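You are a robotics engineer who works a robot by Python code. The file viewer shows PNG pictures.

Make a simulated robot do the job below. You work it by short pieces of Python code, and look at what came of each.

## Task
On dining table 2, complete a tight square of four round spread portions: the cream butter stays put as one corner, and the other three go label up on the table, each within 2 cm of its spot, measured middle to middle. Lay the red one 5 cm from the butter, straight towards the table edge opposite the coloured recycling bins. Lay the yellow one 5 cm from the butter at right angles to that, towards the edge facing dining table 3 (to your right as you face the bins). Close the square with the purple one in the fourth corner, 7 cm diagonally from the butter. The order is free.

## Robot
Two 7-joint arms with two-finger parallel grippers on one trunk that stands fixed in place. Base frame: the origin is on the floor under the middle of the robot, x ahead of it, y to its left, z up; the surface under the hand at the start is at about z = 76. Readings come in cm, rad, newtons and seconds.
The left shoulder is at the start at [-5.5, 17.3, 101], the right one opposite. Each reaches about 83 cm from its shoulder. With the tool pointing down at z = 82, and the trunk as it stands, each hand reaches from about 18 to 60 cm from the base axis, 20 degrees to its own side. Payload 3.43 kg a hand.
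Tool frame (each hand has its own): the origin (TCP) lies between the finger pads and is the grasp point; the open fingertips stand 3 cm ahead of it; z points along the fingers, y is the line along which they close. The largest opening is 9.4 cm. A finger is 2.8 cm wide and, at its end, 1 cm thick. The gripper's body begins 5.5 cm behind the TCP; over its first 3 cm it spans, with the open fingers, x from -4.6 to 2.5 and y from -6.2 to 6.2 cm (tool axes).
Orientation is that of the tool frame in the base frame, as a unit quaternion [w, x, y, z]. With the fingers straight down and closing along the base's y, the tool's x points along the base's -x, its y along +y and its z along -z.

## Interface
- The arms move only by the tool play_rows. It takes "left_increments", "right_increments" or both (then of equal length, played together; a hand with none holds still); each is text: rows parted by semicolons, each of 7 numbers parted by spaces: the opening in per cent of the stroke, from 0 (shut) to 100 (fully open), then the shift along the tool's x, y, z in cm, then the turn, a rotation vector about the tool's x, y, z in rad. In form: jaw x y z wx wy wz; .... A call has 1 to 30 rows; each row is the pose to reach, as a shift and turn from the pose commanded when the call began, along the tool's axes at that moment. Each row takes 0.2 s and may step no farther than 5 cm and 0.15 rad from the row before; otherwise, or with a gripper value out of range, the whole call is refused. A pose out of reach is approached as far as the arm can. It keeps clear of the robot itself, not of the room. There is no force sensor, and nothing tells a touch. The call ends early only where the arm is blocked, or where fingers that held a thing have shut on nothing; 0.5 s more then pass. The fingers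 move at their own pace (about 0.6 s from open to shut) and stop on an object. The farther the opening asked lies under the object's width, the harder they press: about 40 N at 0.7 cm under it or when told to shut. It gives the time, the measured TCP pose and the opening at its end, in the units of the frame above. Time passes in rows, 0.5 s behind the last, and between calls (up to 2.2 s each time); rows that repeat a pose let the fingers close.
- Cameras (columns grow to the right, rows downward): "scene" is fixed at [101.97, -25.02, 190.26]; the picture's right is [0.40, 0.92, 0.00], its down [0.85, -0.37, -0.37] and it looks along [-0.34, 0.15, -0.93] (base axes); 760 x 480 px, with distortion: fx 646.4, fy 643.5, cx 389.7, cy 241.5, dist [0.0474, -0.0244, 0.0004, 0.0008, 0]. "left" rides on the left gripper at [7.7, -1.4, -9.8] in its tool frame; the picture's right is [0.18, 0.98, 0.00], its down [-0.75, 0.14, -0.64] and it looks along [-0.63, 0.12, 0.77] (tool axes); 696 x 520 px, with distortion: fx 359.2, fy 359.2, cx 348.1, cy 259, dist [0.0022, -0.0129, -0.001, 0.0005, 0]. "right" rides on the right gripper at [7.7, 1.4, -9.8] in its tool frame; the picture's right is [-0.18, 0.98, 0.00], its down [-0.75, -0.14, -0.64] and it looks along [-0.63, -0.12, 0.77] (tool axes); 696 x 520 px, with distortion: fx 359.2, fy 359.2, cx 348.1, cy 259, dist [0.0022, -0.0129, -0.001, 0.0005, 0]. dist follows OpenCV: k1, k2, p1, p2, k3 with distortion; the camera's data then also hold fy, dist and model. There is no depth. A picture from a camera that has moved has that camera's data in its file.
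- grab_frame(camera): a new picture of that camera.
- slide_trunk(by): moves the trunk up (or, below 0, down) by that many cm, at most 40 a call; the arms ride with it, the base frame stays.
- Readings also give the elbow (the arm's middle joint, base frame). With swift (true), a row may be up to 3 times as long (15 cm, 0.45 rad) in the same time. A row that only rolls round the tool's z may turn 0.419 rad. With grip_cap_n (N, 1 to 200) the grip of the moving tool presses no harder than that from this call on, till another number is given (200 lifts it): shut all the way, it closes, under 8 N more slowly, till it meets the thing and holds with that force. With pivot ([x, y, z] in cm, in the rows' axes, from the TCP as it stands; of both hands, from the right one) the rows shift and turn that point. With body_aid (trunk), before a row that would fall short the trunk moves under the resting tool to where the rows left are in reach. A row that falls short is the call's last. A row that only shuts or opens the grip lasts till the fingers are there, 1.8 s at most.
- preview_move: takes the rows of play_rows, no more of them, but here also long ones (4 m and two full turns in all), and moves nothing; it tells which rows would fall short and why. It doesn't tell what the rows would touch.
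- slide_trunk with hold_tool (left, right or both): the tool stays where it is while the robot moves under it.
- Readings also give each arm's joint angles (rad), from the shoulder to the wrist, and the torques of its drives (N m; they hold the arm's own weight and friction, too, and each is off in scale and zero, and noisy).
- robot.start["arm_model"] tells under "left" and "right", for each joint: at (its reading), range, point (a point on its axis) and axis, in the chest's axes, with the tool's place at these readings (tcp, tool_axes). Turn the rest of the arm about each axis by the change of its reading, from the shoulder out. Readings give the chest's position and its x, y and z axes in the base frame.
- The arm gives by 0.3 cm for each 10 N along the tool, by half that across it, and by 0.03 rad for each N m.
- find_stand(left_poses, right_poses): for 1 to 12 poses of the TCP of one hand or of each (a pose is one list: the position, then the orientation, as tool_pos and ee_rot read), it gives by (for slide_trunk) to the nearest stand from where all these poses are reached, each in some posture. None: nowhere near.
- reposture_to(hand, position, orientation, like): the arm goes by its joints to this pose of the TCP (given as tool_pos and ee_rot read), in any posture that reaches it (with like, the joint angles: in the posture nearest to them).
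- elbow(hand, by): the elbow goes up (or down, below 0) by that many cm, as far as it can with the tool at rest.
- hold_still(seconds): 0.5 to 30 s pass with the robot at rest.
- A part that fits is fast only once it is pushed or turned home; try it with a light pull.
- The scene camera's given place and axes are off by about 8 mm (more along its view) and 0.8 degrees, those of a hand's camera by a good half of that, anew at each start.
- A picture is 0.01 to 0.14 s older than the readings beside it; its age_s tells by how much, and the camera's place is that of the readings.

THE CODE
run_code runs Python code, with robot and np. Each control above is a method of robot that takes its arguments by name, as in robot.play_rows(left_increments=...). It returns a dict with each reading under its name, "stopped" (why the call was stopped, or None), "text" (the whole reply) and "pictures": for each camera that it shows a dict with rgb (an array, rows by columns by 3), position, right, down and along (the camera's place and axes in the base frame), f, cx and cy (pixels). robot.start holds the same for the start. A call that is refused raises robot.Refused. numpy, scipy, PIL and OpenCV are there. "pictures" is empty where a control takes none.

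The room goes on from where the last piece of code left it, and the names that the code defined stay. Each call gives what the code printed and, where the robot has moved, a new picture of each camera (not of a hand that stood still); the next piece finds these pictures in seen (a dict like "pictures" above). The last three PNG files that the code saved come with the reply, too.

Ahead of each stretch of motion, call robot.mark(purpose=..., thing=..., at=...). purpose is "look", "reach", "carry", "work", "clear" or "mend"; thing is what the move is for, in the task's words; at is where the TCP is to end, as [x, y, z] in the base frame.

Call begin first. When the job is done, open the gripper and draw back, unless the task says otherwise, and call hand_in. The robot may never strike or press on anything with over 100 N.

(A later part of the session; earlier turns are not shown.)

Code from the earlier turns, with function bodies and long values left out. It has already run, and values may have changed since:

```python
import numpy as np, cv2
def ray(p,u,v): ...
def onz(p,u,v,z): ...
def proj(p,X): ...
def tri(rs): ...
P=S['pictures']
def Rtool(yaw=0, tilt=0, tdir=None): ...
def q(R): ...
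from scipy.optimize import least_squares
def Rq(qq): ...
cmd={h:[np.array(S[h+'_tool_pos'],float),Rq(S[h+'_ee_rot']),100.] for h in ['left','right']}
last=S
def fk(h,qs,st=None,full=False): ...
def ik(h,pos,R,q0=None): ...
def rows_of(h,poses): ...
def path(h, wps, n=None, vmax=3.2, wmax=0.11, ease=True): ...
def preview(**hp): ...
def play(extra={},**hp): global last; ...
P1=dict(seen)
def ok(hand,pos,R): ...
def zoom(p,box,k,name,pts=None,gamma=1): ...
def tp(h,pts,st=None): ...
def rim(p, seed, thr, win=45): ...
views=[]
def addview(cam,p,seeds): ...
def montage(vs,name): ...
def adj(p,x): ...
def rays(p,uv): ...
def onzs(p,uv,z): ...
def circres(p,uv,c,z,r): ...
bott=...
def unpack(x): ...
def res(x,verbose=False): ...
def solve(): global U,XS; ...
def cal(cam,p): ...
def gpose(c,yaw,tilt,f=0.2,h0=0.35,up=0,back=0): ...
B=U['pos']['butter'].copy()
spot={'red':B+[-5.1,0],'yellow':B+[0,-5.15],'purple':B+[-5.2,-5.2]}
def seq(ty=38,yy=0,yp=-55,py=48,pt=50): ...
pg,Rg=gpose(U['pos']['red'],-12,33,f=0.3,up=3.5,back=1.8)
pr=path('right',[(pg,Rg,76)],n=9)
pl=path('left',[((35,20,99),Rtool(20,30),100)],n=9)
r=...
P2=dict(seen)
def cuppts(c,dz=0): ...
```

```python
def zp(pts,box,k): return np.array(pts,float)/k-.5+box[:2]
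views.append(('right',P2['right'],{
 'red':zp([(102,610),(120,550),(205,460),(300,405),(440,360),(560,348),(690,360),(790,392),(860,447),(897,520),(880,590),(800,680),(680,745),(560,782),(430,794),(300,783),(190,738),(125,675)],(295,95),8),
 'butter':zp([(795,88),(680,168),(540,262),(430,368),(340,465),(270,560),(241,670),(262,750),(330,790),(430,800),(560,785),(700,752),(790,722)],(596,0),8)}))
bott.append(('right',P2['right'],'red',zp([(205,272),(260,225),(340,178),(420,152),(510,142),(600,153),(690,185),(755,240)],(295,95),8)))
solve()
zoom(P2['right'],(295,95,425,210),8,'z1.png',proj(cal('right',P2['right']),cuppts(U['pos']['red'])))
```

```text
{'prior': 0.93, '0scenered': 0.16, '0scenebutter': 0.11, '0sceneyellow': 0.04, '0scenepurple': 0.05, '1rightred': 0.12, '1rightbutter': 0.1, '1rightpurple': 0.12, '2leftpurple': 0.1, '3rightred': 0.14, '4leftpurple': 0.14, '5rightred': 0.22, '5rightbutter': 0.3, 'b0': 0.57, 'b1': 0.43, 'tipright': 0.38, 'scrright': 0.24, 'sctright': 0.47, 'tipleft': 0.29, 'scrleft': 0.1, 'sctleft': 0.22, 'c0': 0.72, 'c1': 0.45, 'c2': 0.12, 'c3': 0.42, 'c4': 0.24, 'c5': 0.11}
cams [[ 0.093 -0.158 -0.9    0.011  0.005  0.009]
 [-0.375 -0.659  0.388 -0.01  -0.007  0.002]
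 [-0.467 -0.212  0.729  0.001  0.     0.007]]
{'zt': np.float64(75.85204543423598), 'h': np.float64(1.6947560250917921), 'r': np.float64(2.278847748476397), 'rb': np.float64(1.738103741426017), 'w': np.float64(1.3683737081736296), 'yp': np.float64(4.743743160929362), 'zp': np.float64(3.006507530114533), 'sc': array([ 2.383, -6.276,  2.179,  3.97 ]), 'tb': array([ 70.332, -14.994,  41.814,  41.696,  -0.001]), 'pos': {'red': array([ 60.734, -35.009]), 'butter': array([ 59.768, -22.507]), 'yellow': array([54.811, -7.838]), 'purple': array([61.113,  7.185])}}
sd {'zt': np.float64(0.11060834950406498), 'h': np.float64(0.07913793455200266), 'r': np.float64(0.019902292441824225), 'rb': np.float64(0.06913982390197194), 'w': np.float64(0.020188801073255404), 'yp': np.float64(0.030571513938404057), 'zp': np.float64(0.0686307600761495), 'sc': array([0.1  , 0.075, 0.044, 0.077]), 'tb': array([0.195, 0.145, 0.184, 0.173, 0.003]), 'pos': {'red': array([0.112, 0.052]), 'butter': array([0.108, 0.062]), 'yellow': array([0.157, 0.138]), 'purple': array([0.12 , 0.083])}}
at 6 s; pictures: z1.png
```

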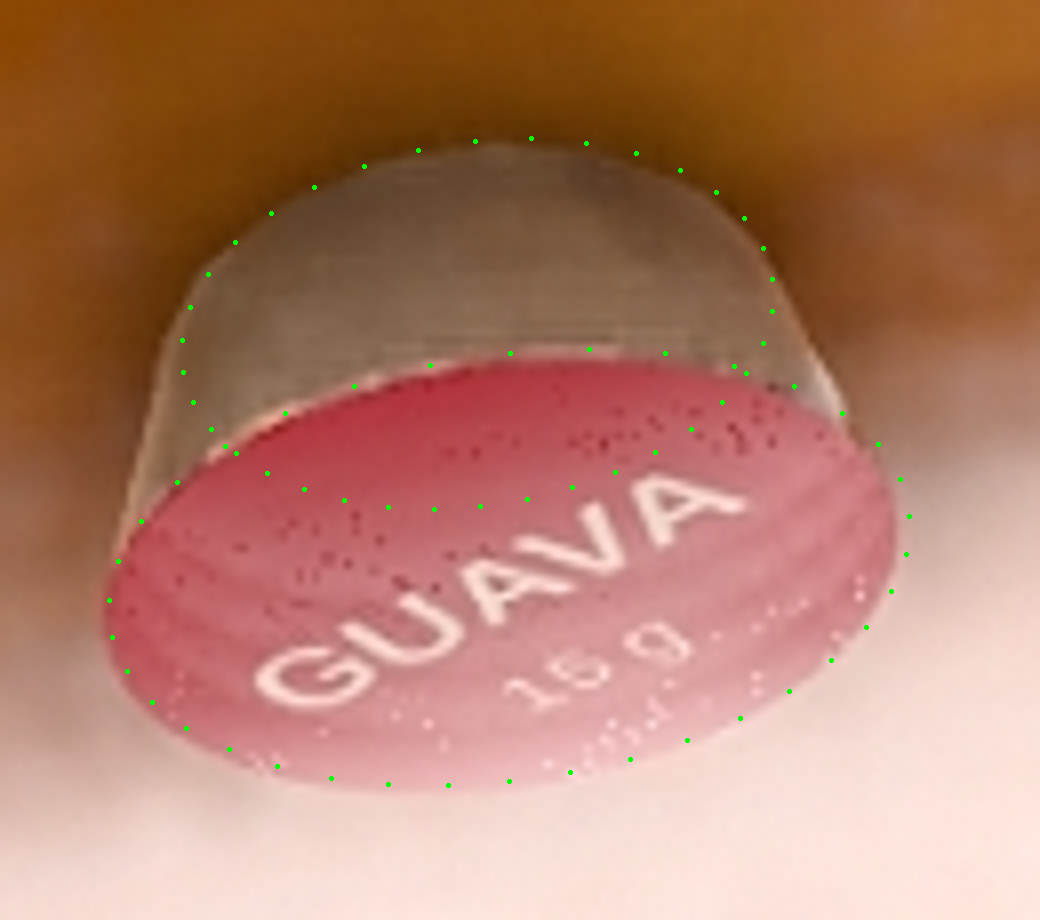

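```python
pg,Rg=gpose(U['pos']['red'],-12,33,f=0.25,h0=0.5)
pr=path('right',[(pg,Rg,70)],n=5)
pr+= [[pg,Rg,70],[pg,Rg,0],[pg,Rg,0]]
robot.mark(purpose='reach',thing='red portion',at=pg.tolist())
r=play(right=pr,extra=dict(grip_cap_n=10))
print(r['text'])
```

```text
right cmd [ 60.04  -34.861  79.631] meas [59.92, -34.8, 79.63] rot err [ 0.001 -0.003 -0.001] gap 4.29 q [0.342, 0.911, 0.213, 1.089, -0.862, 0.454, 0.463] tau [-6.5, -18.15, 2.3, -5.41, -0.13, -0.6, -0.17] elbow [22.34, -31.07, 110.34]
stopped: None chest [-8.45, 0.03, 101.32]
clock: 9.0
left_tool_pos: [34.8, 20.09, 98.7]
left_ee_rot: [0.256, -0.168, 0.951, 0.043]
left_finger_gap: 9.41
left_joint angles: [-1.009, -0.031, -0.738, 2.204, -1.105, 0.714, 1.297]
left_joint torques: [-3.85, -2.67, 2.82, -6.08, -0.26, -0.24, 0.01]
left_elbow: [1.59, 27.93, 130.76]
right_tool_pos: [59.92, -34.8, 79.63]
right_ee_rot: [0.284, 0.101, 0.953, -0.029]
right_finger_gap: 4.29
right_joint angles: [0.342, 0.911, 0.213, 1.089, -0.862, 0.454, 0.463]
right_joint torques: [-6.5, -18.15, 2.3, -5.41, -0.13, -0.6, -0.17]
right_elbow: [22.34, -31.07, 110.34]
right joints allow a turn about the tool's z of: [3.665, -3.665]
trunk travel left (down, up): [-28.6, 4.9]
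chest position: [-8.45, 0.03, 101.32]
chest axes: [[0.9905, 0.0, -0.1377], [0.0, 1.0, 0.0], [0.1377, 0.0, 0.9905]]
at 9 s; pictures: scene, right
```

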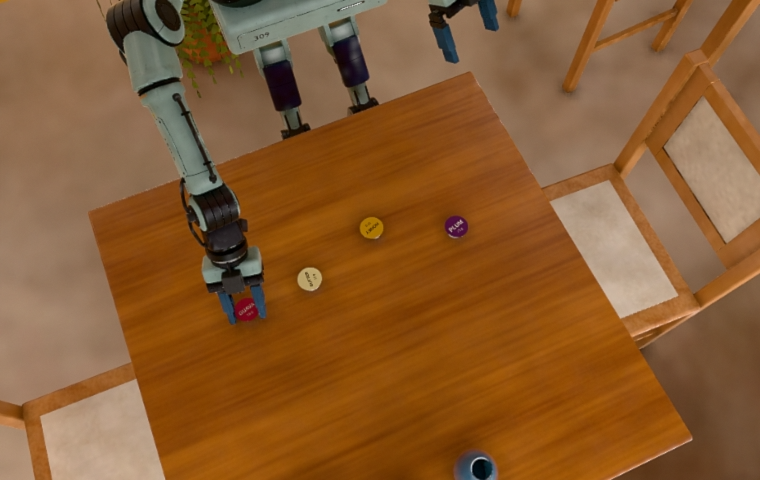

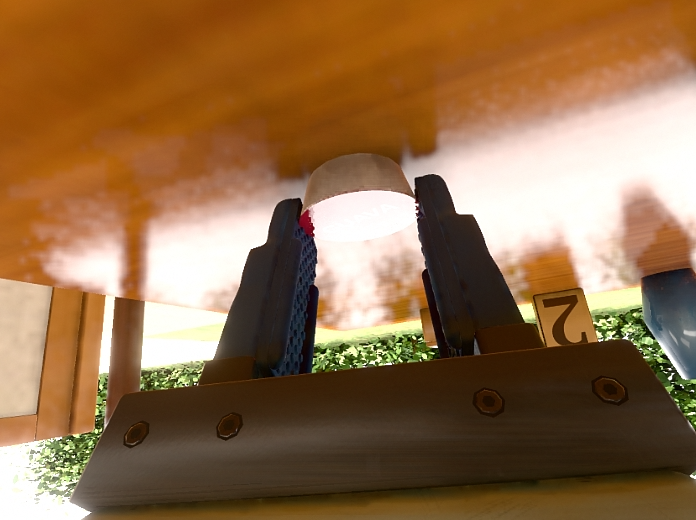

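```python
P3=dict(seen);S3=last
B=U['pos']['butter'].copy()
spot={'red':B+[-5.05,0],'yellow':B+[0,-5.1],'purple':B+[-5.2,-5.2]}
pe,Re=gpose(spot['red'],-2,33,f=0.25,h0=0.5)
pr=path('right',[(pg+[-0.8,0.6,2.6],Rg,0),(pe+[-0.6,-1.2,2.8],Re,0),(pe,Re,0)],vmax=2.2)
print(len(pr),np.array([p[0] for p in pr]))
robot.mark(purpose='carry',thing='red portion',at=pe.tolist())
r=play(right=pr)
```

```text
12 [[ 59.816 -34.742  80.678]
 [ 59.469 -34.466  81.946]
 [ 58.936 -33.948  82.261]
 [ 58.072 -32.834  82.316]
 [ 56.938 -31.136  82.361]
 [ 55.706 -29.083  82.394]
 [ 54.591 -26.995  82.416]
 [ 53.791 -25.199  82.427]
 [ 53.428 -23.935  82.43 ]
 [ 53.487 -23.213  81.964]
 [ 53.745 -22.754  80.656]
 [ 54.009 -22.483  79.631]]
right cmd [ 54.009 -22.483  79.631] meas [53.78, -24.77, 82.5] rot err [ 0.002 -0.    -0.023] gap 1.15 q [0.068, 0.663, -0.04, 1.585, -1.023, 0.241, 0.768] tau [-6.41, -15.52, 1.51, -4.63, -0.07, -0.5, -0.15] elbow [19.9, -26.92, 118.88]
stopped: stopped in row 9 (right hand): the held thing left the tool; the commanded pose is now the measured one chest [-8.45, 0.03, 101.32]
clock: 12.4
left_tool_pos: [34.8, 20.1, 98.7]
left_ee_rot: [0.256, -0.168, 0.951, 0.043]
left_finger_gap: 9.41
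left_joint angles: [-1.009, -0.031, -0.738, 2.204, -1.105, 0.714, 1.297]
left_joint torques: [-3.81, -2.39, 2.79, -6.19, -0.22, -0.27, -0.05]
left_elbow: [1.59, 27.93, 130.76]
right_tool_pos: [53.78, -24.77, 82.5]
right_ee_rot: [0.284, 0.028, 0.958, -0.007]
right_finger_gap: 1.15
right_joint angles: [0.068, 0.663, -0.04, 1.585, -1.023, 0.241, 0.768]
right_joint torques: [-6.41, -15.52, 1.51, -4.63, -0.07, -0.5, -0.15]
right_elbow: [19.9, -26.92, 118.88]
right joints allow a turn about the tool's z of: [4.189, -4.014]
trunk travel left (down, up): [-28.6, 4.9]
chest position: [-8.45, 0.03, 101.32]
chest axes: [[0.9905, 0.0, -0.1377], [0.0, 1.0, 0.0], [0.1377, 0.0, 0.9905]]
stopped in row 9 (right hand): the held thing left the tool; the commanded pose is now the measured one
at 12 s; pictures: scene, right
```

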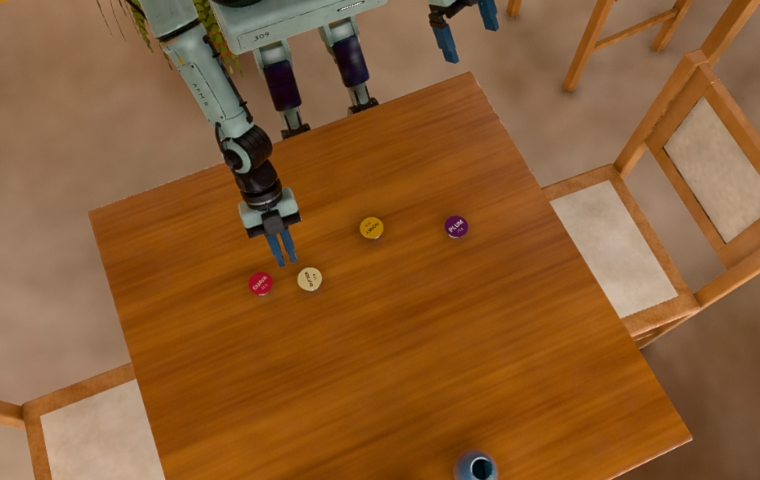

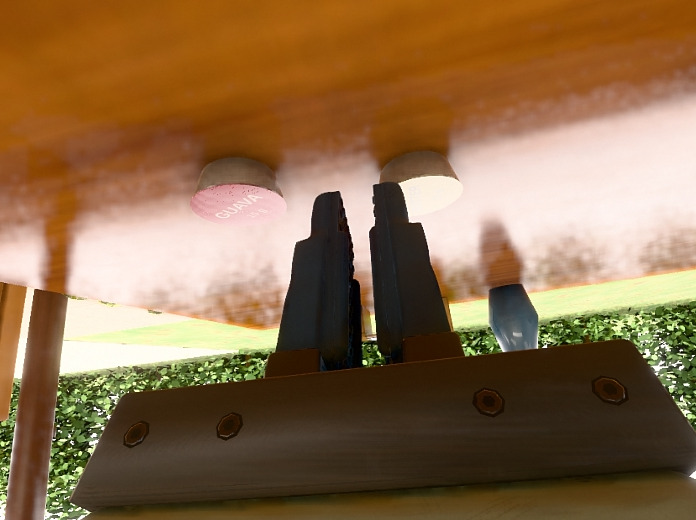

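```python
P4=dict(seen);S4=last
cmd['right']=[np.array(last['right_tool_pos'],float),Rq(last['right_ee_rot']),12.]
g=4.29/2
pads=[[x,y,z] for y in (-g,g) for x,z in [(1.4,3),(-1.4,3),(0,3),(1.4,2),(1.4,1),(1.4,0)]]
pc=cal('right',P3['right'])
zoom(P3['right'],(260,135,470,285),6,'z1.png',np.r_[proj(pc,cuppts(U['pos']['red'])),proj(pc,tp('right',pads,S3))],0.7)
zoom(P3['scene'],(210,270,290,340),12,'z2.png',proj(cal('scene',P3['scene']),cuppts(U['pos']['red'])[:36]),0.7)
zoom(P4['scene'],(235,250,335,310),12,'z3.png',proj(cal('scene',P4['scene']),cuppts(U['pos']['butter'])[:36]),0.7)
def fitc(cam,p,uv,z=None):
    p=cal(cam,p);z=U['zt']+U['h'] if z is None else z
    c0=onzs(p,uv,z)[:,:2].mean(0)
    s=least_squares(lambda c:circres(p,uv,c,z,U['r']),c0,loss='soft_l1',f_scale=0.5);return s.x,float(np.sqrt(np.mean(s.fun**2)))
print('red',fitc('scene',P4['scene'],rim(P4['scene'],(260.5,283,12,18))))
print('butter',fitc('scene',P4['scene'],rim(P4['scene'],(309.5,278.5,12,18))))
print('red0',fitc('scene',P['scene'],views[0][2]['red']),'butter0',fitc('scene',P['scene'],views[0][2]['butter']))
```

```text
Traceback (most recent call last):
  File "code19", line 14, in <module>
    print('red',fitc('scene',P4['scene'],rim(P4['scene'],(260.5,283,12,18))))
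                                         ~~~^^^^^^^^^^^^^^^^^^^^^^^^^^^^^^^
TypeError: rim() missing 1 required positional argument: 'thr'
at 12 s; pictures: z1.png, z2.png, z3.png
```

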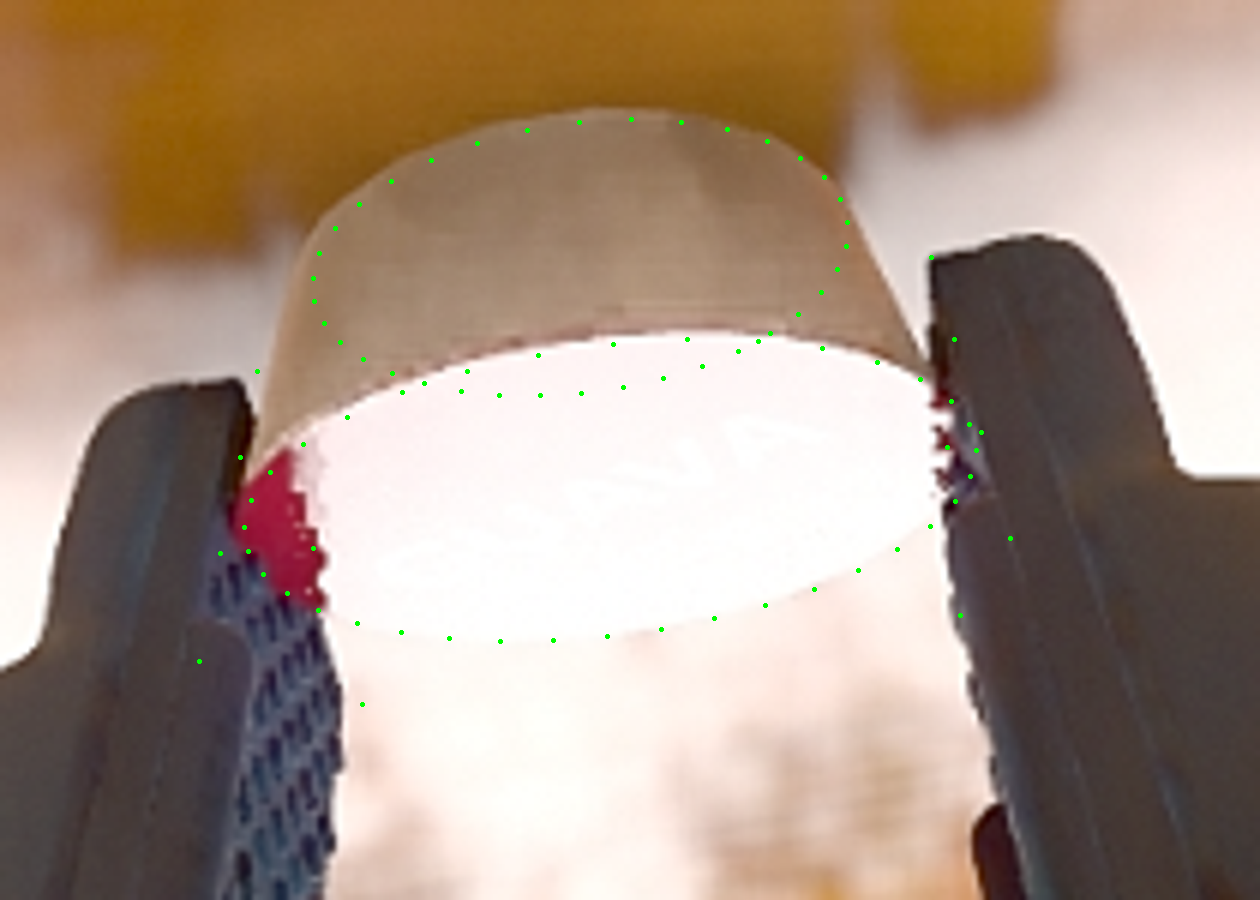

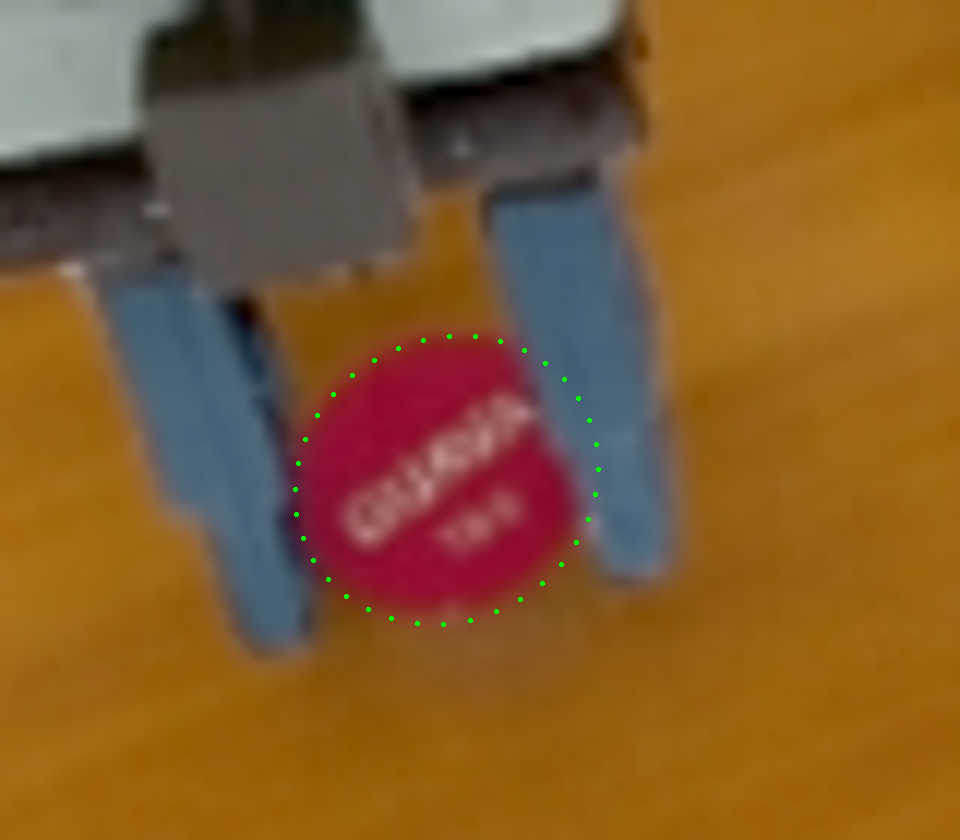

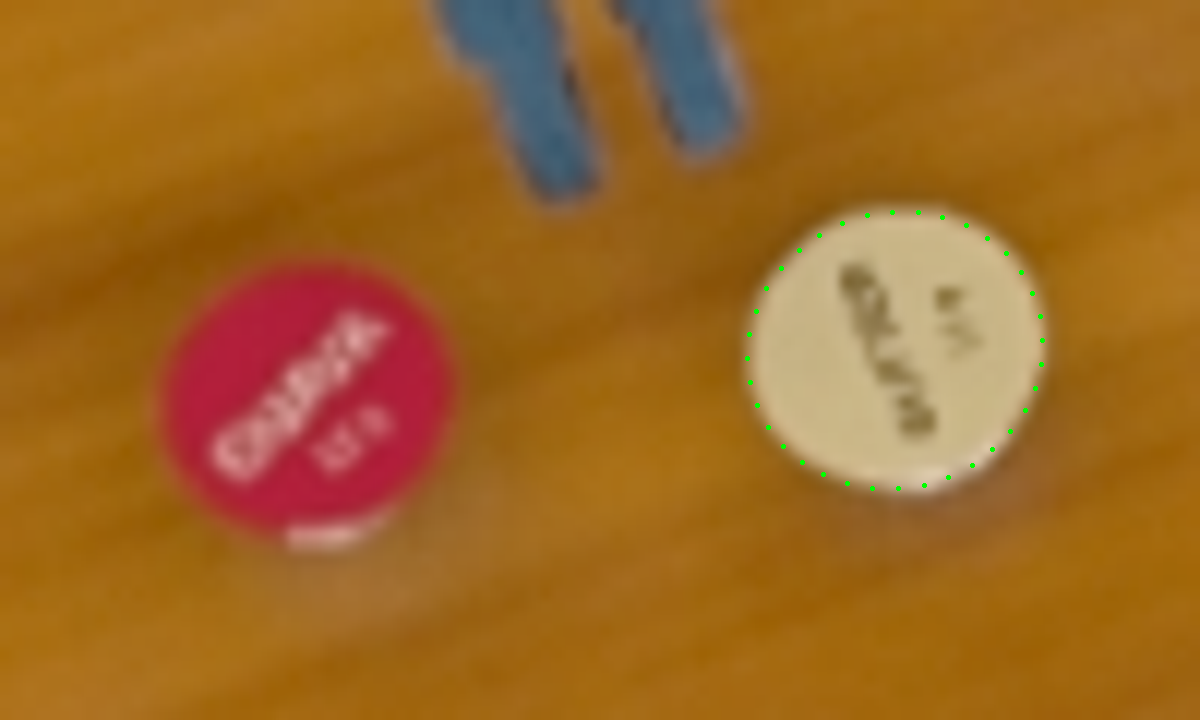

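```python
def srim(p,u,v,thr=18,rad=12): return fitc('scene',p,rim(p,(u,v,rad),thr))
print('red',srim(P4['scene'],260.5,283))
print('butter',srim(P4['scene'],309.5,278.5))
print('red0',fitc('scene',P['scene'],views[0][2]['red']),'butter0',fitc('scene',P['scene'],views[0][2]['butter']))
cr=srim(P4['scene'],260.5,283)[0]
pc4=cal('right',P4['right'])
zoom(P4['right'],(175,135,480,245),5,'z1.png',np.r_[proj(pc4,cuppts(cr)),proj(pc4,cuppts(B))],0.9)
c=tp('right',[[1.37,-2.2,3],[1.37,2.2,3]],S3);print(c)
m=c.copy();m[:,2]=2*U['zt']-m[:,2]
zoom(P3['right'],(260,125,470,225),6,'z2.png',proj(pc,np.r_[c,m]),1.0)
```

```text
red (array([ 56.836, -31.07 ]), 0.22375147567219153)
butter (array([ 59.759, -22.471]), 0.2533006752007636)
red0 (array([ 60.637, -35.024]), 0.2177385487507026) butter0 (array([ 59.755, -22.469]), 0.24457083832717819)
[[ 59.946 -37.048  76.365]
 [ 60.865 -32.745  76.374]]
at 12 s; pictures: z1.png, z2.png
```

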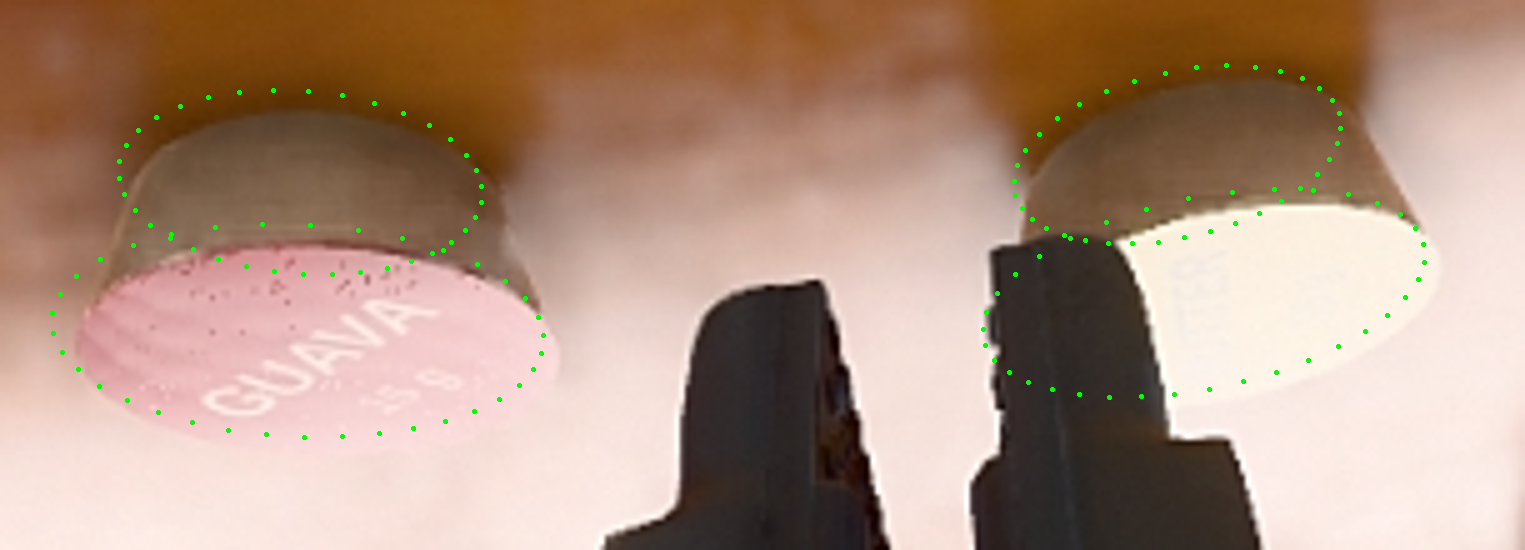

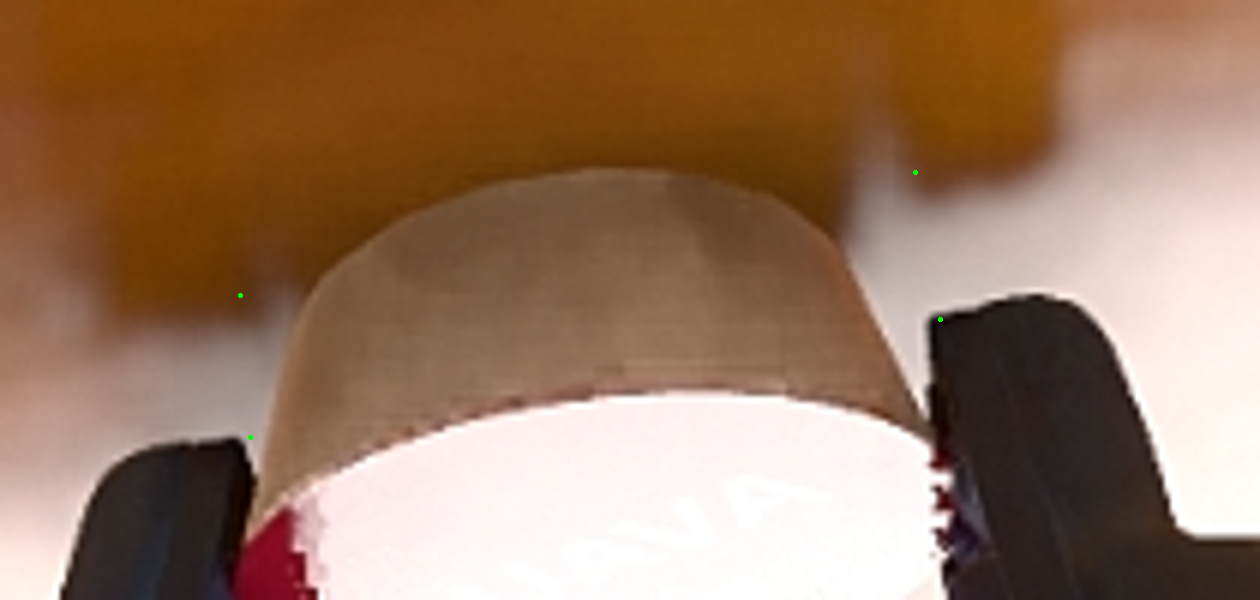

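```python
cr=np.array([56.95,-31.03])
pg,Rg=gpose(cr,-6,30,f=0.15,h0=0.28)
pa,_=gpose(cr,-6,30,f=0.15,h0=0.28,up=2.4,back=0.8)
pr=path('right',[(pa,Rg,74),(pg,Rg,70)],n=9,vmax=2)
pr+= [[pg,Rg,70],[pg,Rg,0]]
print(np.array([[*p[0],p[2]] for p in pr]))
robot.mark(purpose='mend',thing='red portion',at=pg.tolist())
r=play(right=pr,extra=dict(grip_cap_n=3))
def look(c,name='z1.png',others=()):
    p=seen['right'];pc=cal('right',p)
    zoom(p,(240,115,490,285),5,name,np.concatenate([proj(pc,cuppts(x)) for x in (c,*others)]),0.8)
```

```text
[[ 53.96  -25.738  82.494  17.94 ]
 [ 54.226 -27.045  82.464  26.614]
 [ 54.555 -28.441  82.392  37.24 ]
 [ 54.924 -29.673  82.265  49.037]
 [ 55.311 -30.53   82.081  61.225]
 [ 55.688 -30.893  81.852  73.022]
 [ 56.032 -30.95   81.202  72.409]
 [ 56.318 -30.978  80.186  70.979]
 [ 56.515 -30.984  79.43   70.   ]
 [ 56.515 -30.984  79.43   70.   ]
 [ 56.515 -30.984  79.43    0.   ]]
right cmd [ 56.515 -30.984  79.43 ] meas [56.39, -31.05, 79.48] rot err [-0.003 -0.003 -0.002] gap 4.27 q [0.304, 0.805, 0.169, 1.319, -0.866, 0.389, 0.463] tau [-6.23, -17.29, 2.38, -4.86, -0.09, -0.55, -0.16] elbow [21.35, -30.67, 113.66]
stopped: None chest [-8.45, 0.03, 101.32]
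at 17 s; pictures: scene, right
```

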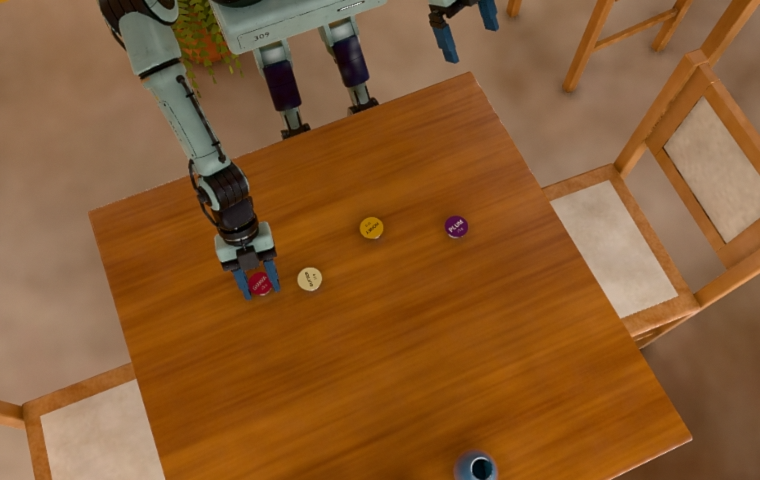

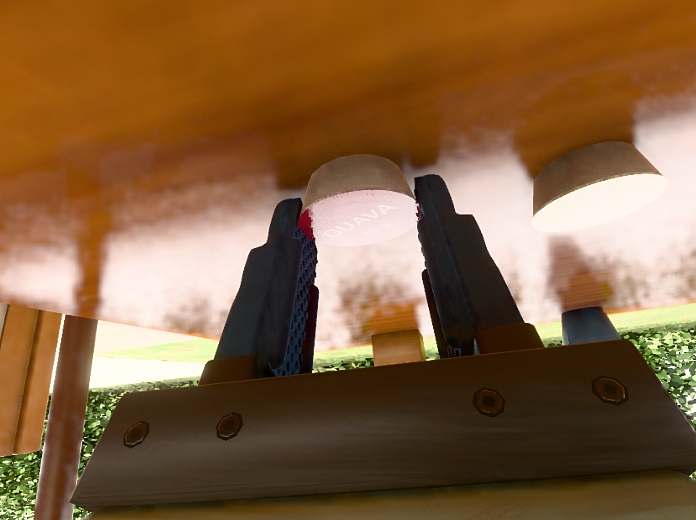

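```python
P5=dict(seen);S5=last
look(cr)
pc=cal('right',P5['right'])
zoom(P5['right'],(500,120,690,250),6,'z2.png',proj(pc,cuppts(B)),0.8)
zoom(P5['scene'],(225,250,335,315),11,'z3.png',None,0.7)
```

```text
at 17 s; pictures: z1.png, z2.png, z3.png
```

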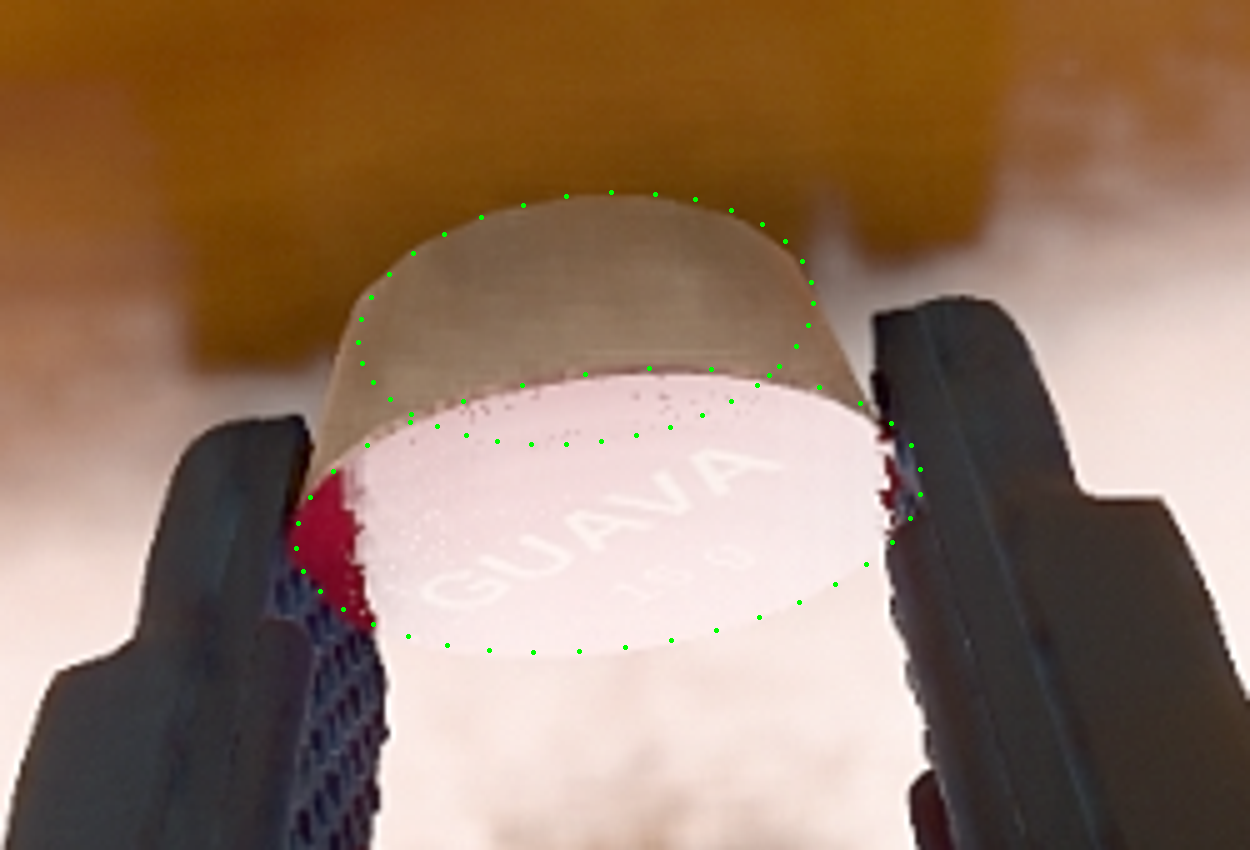

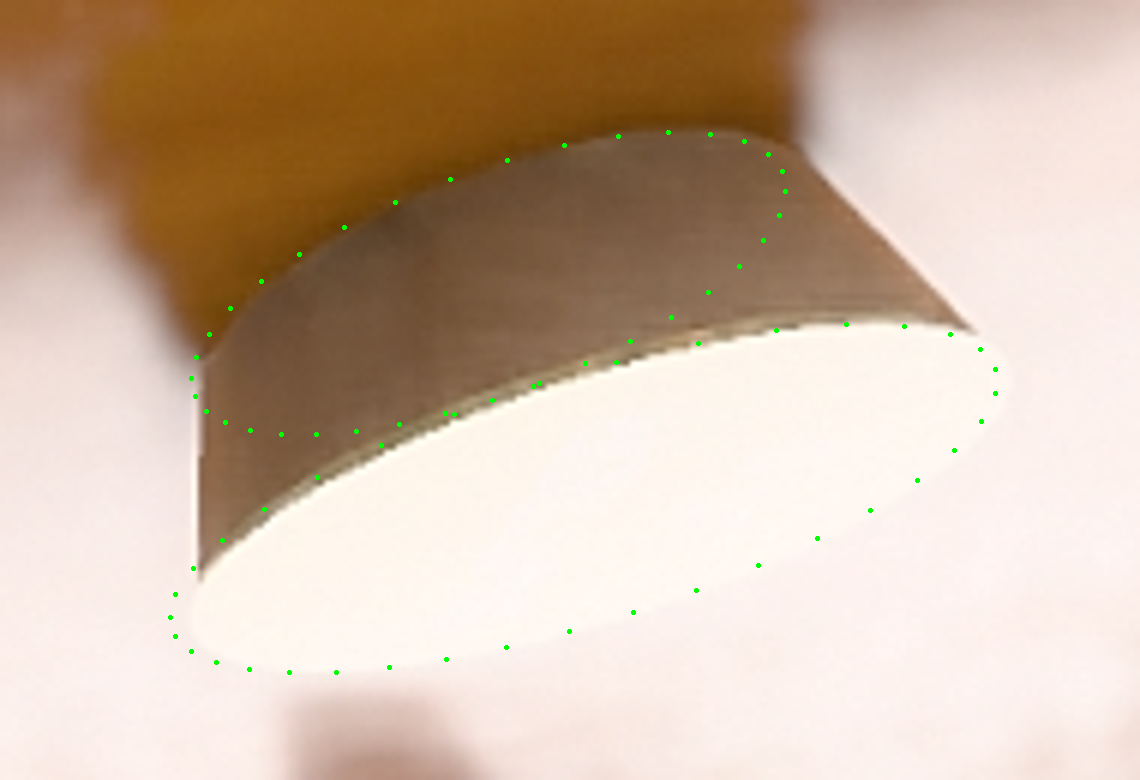

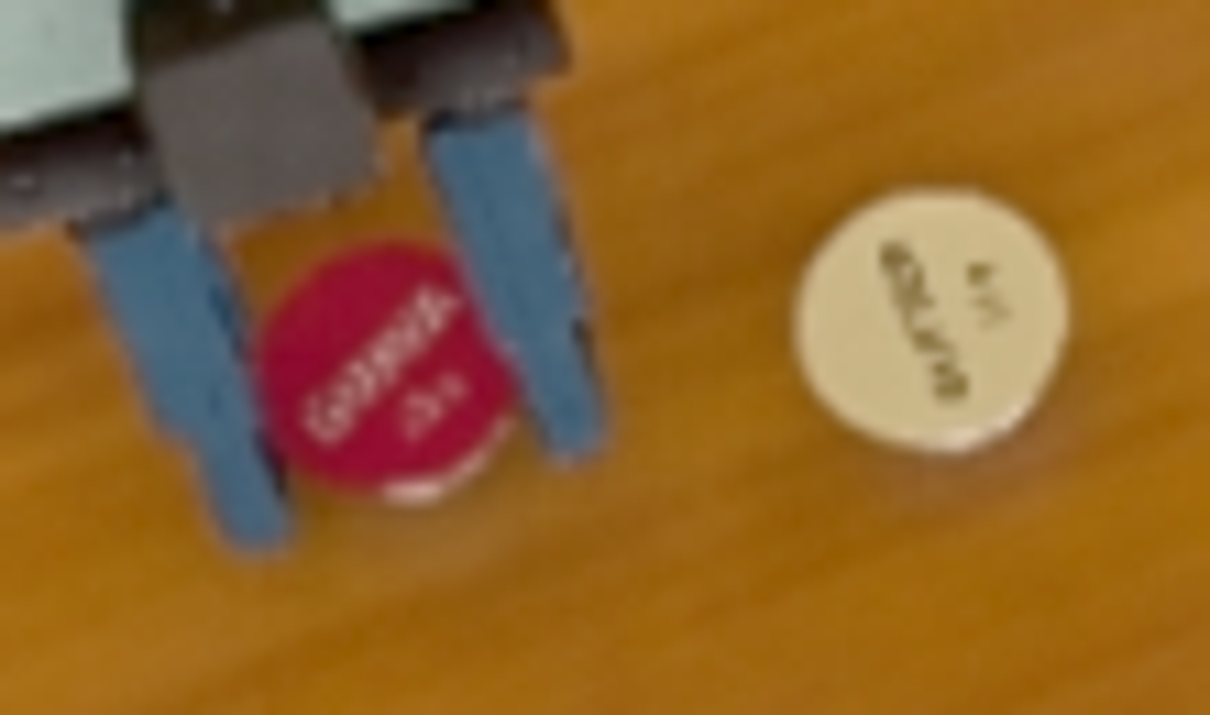

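```python
kw=dict(f=0.15,h0=0.28)
pe,Re=gpose(spot['red'],0,30,**kw)
pr=path('right',[(*gpose((55.6,-29.5),-5,30,up=0.7,**kw),0),(*gpose((54.25,-24.3),-1,30,up=0.7,**kw),0),(pe,Re,0)],n=8)
print(np.array([p[0] for p in pr]))
robot.mark(purpose='carry',thing='red portion',at=pe.tolist())
r=play(right=pr)
P6=dict(r['pictures']);S6=last
```

```text
[[ 55.964 -30.489  79.762]
 [ 55.282 -29.677  80.112]
 [ 54.752 -28.513  80.13 ]
 [ 54.258 -27.055  80.13 ]
 [ 53.917 -25.534  80.13 ]
 [ 53.814 -24.205  80.127]
 [ 54.021 -23.182  79.789]
 [ 54.281 -22.507  79.43 ]]
right cmd [ 54.281 -22.507  79.43 ] meas [54.24, -22.54, 79.39] rot err [-0.001 -0.    -0.004] gap 4.27 q [0.075, 0.754, -0.002, 1.518, -0.962, 0.278, 0.668] tau [-6.63, -14.84, 1.6, -4.39, -0.14, -0.57, -0.14] elbow [21.53, -26.31, 116.76]
stopped: None chest [-8.45, 0.05, 101.32]
at 19 s; pictures: scene, right
```

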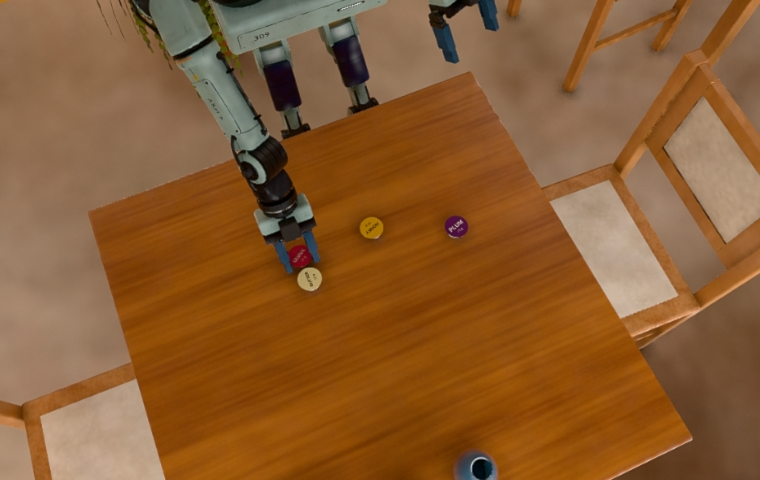

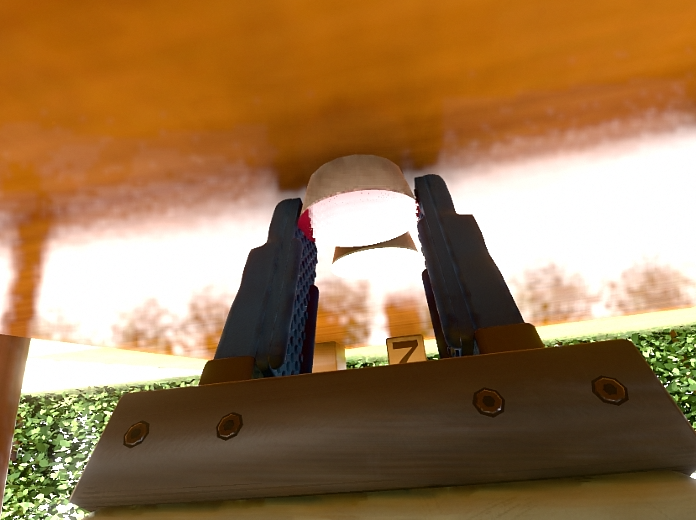

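```python
look(spot['red'],others=(B,))
zoom(seen['scene'],(255,225,355,305),11,'z3.png',proj(cal('scene',seen['scene']),np.r_[cuppts(spot['red'])[:36],cuppts(B)[:36]]),0.7)
# clearance of fingers to standing cups
def fingerpts(gap):
    P_=[]
    for s in(-1,1):
        for z in np.arange(-2,3.01,.2):
            th=1.05 if z>1.2 else 1.55
            for x in np.linspace(-1.4,1.4,15):
                for y in np.linspace(0,th,5): P_.append((x,s*(gap/2+y),z))
    return np.array(P_)
def clear(p,R,gap,cups):
    X=R.apply(fingerpts(gap))+p;out=[]
    for c in cups:
        rr=np.hypot(X[:,0]-c[0],X[:,1]-c[1])-2.28;dz=X[:,2]-(U['zt']+1.8)
        out.append(np.min(np.where((rr>0)&(dz>0),np.hypot(rr,dz),np.maximum(rr,dz))))
    return np.array(out)
for t in (30,34,38):
  for y in (-50,-55,-60,-65):
    p_,R_=gpose(spot['yellow'],y,t,f=0.1,h0=0.28);w=p_-20.5*R_.apply([0,0,1])
    print(t,y,clear(p_,R_,4.3,[B,spot['red']]),clear(p_,R_,5.4,[B,spot['red']]),np.linalg.norm(w-[-5.48,-17.31,100.9]).round(1))
for t in (42,45,48,50):
    p_,R_=gpose(spot['purple'],45,t,f=0,h0=0.28)
    print(t,clear(p_,R_,4.3,[spot['yellow'],spot['red']]),clear(p_,R_,5.2,[spot['yellow'],spot['red']]))
for t in (42,45,47,50):
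    print(t,[(y,ok('right',*gpose(U['pos']['purple'],y,t,f=0,h0=.28))) for y in (38,44,50,56)])
```

```text
30 -50 [0.568 3.573] [0.574 3.735] 58.6
30 -55 [0.797 3.38 ] [0.801 3.491] 59.3
30 -60 [1.006 3.2  ] [1.009 3.256] 60.1
30 -65 [1.182 3.033] [1.222 3.038] 60.9
34 -50 [0.425 3.312] [0.43  3.478] 57.7
34 -55 [0.644 3.119] [0.648 3.231] 58.5
34 -60 [0.839 2.941] [0.842 2.999] 59.4
34 -65 [1.013 2.781] [1.05  2.787] 60.3
38 -50 [0.275 3.035] [0.279 3.206] 56.8
38 -55 [0.49  2.842] [0.493 2.957] 57.8
38 -60 [0.671 2.669] [0.674 2.728] 58.8
38 -65 [0.831 2.516] [0.871 2.522] 59.8
42 [-0.048 -0.048] [-0.048 -0.048]
45 [0.036 0.036] [0.036 0.036]
48 [0.119 0.13 ] [0.115 0.119]
50 [0.188 0.203] [0.174 0.188]
42 [(38, 0.0), (44, 0.0), (50, 0.0), (56, None)]
45 [(38, 0.0), (44, 0.0), (50, 0.0), (56, None)]
47 [(38, 0.0), (44, 0.0), (50, 0.0), (56, 0.0)]
50 [(38, 0.0), (44, 0.0), (50, 0.0), (56, 0.0)]
at 19 s; pictures: scene, z1.png, z3.png
```

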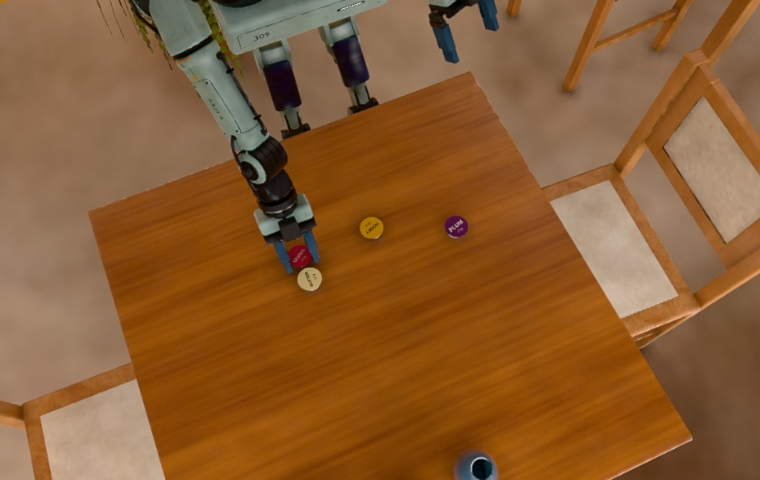

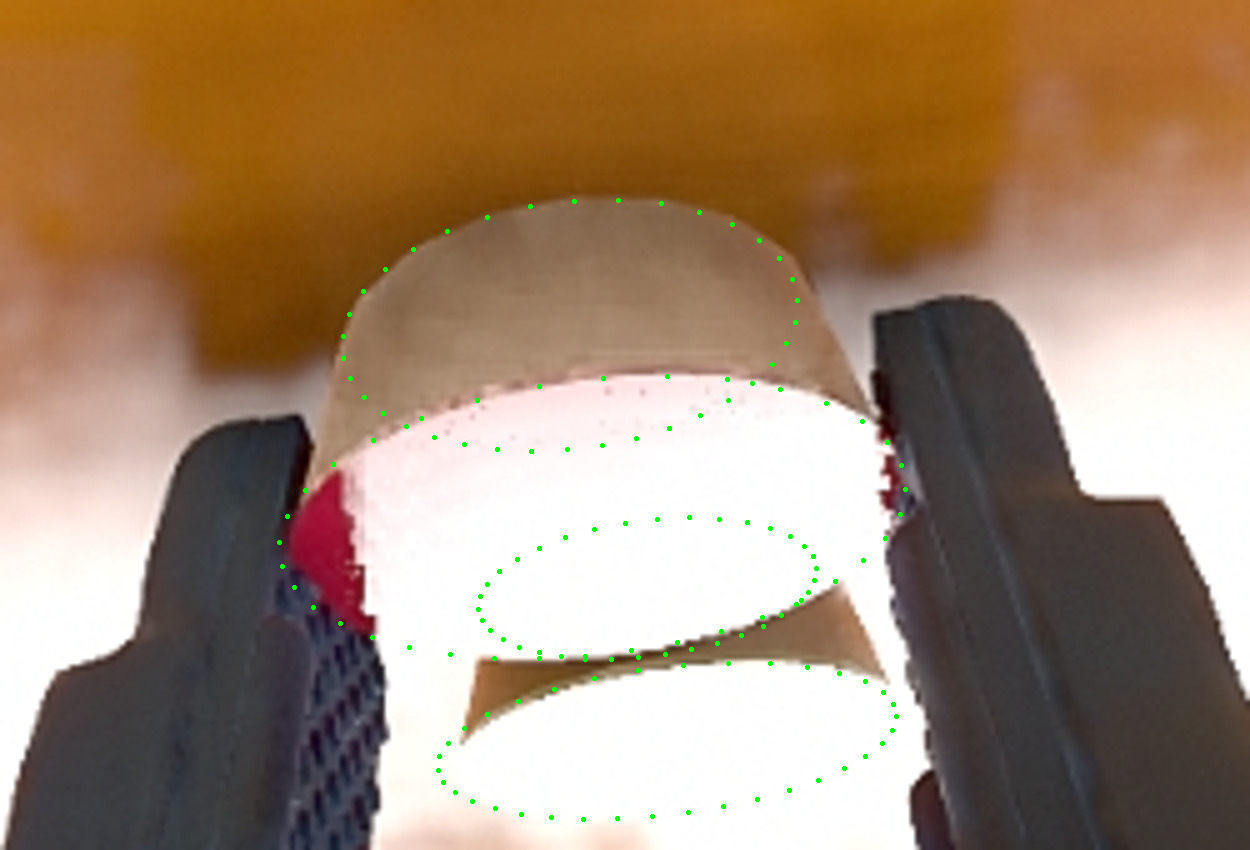

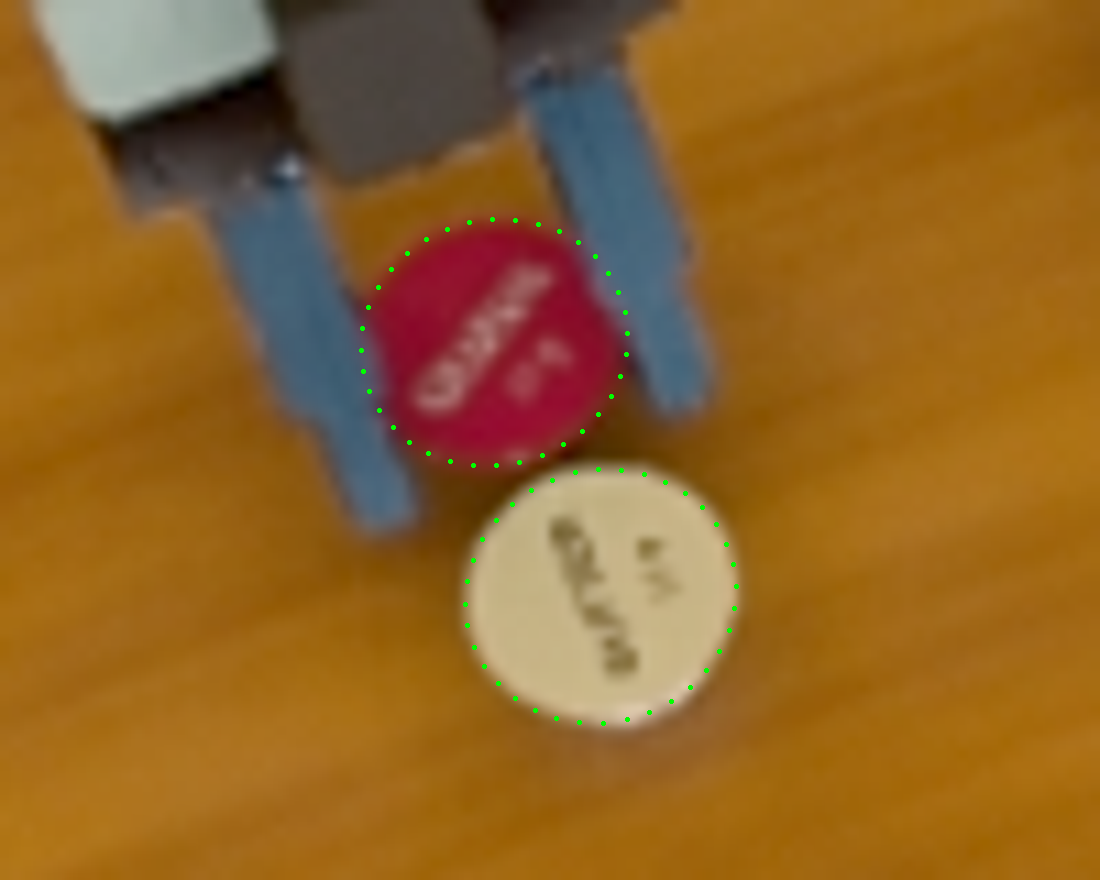

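```python
cy=U['pos']['yellow'].copy();kw=dict(f=0.12,h0=0.28)
for y0 in (-25,-18,-10,0):
    o=[(pe+[-.5,0,3],Re,66),(*gpose(cy,y0,32,up=2.8,back=1,**kw),74),(*gpose(cy,y0,32,**kw),70),(*gpose((49,-20),-40,32,up=.8,**kw),70),(*gpose((53,-30),-53,32,up=.8,**kw),70),(*gpose(spot['yellow'],-53,32,**kw),70),(*gpose(spot['yellow'],-53,32,up=4,**kw),70)]
    print(y0,end=' ');r=preview(right=o)
    if 'every row' in r['text']: break
else: raise SystemExit
robot.mark(purpose='clear',thing='red portion',at=(pe+[-0.7,0,3]).tolist())
pr=[[pe,Re,64]]+[[pe+np.array([-0.7,0,3])*s,Re,64+4*s] for s in (.25,.65,1)]
r=play(right=pr)
if not r['stopped']:
    robot.mark(purpose='reach',thing='yellow portion',at=gpose(cy,y0,32,**kw)[0].tolist())
    r=play(right=path('right',[(*gpose(cy,y0,32,up=2.8,back=1,**kw),74)],n=7))
    look(cy)
    print(srim(r['pictures']['scene'],299.5,256),srim(r['pictures']['scene'],309.5,278.5))
```

```text
-25 every row is in reach
right cmd [ 53.581 -22.507  82.43 ] meas [53.46, -22.63, 82.35] rot err [ 0.    -0.002  0.006] gap 6.39 q [0.086, 0.675, 0.037, 1.566, -0.935, 0.316, 0.625] tau [-5.8, -15.91, 2.22, -4.36, -0.03, -0.42, -0.22] elbow [20.18, -27.02, 118.47]
stopped: None chest [-8.45, 0.03, 101.32]
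right cmd [53.431 -7.195 82.218] meas [53.23, -7.32, 81.9] rot err [-0.     0.003  0.   ] gap 6.96 q [-0.513, 0.908, -0.323, 1.452, -1.014, 0.56, 1.524] tau [-7.84, -14.87, -0.23, -5.35, -0.23, 0.01, -0.13] elbow [21.53, -11.67, 117.85]
stopped: None chest [-8.44, 0.02, 101.34]
Traceback (most recent call last):
  File "code25", line 15, in <module>
    print(srim(r['pictures']['scene'],299.5,256),srim(r['pictures']['scene'],309.5,278.5))
               ~~~~~~~~~~~~~^^^^^^^^^
KeyError: 'scene'
at 23 s; pictures: scene, right, z1.png
```

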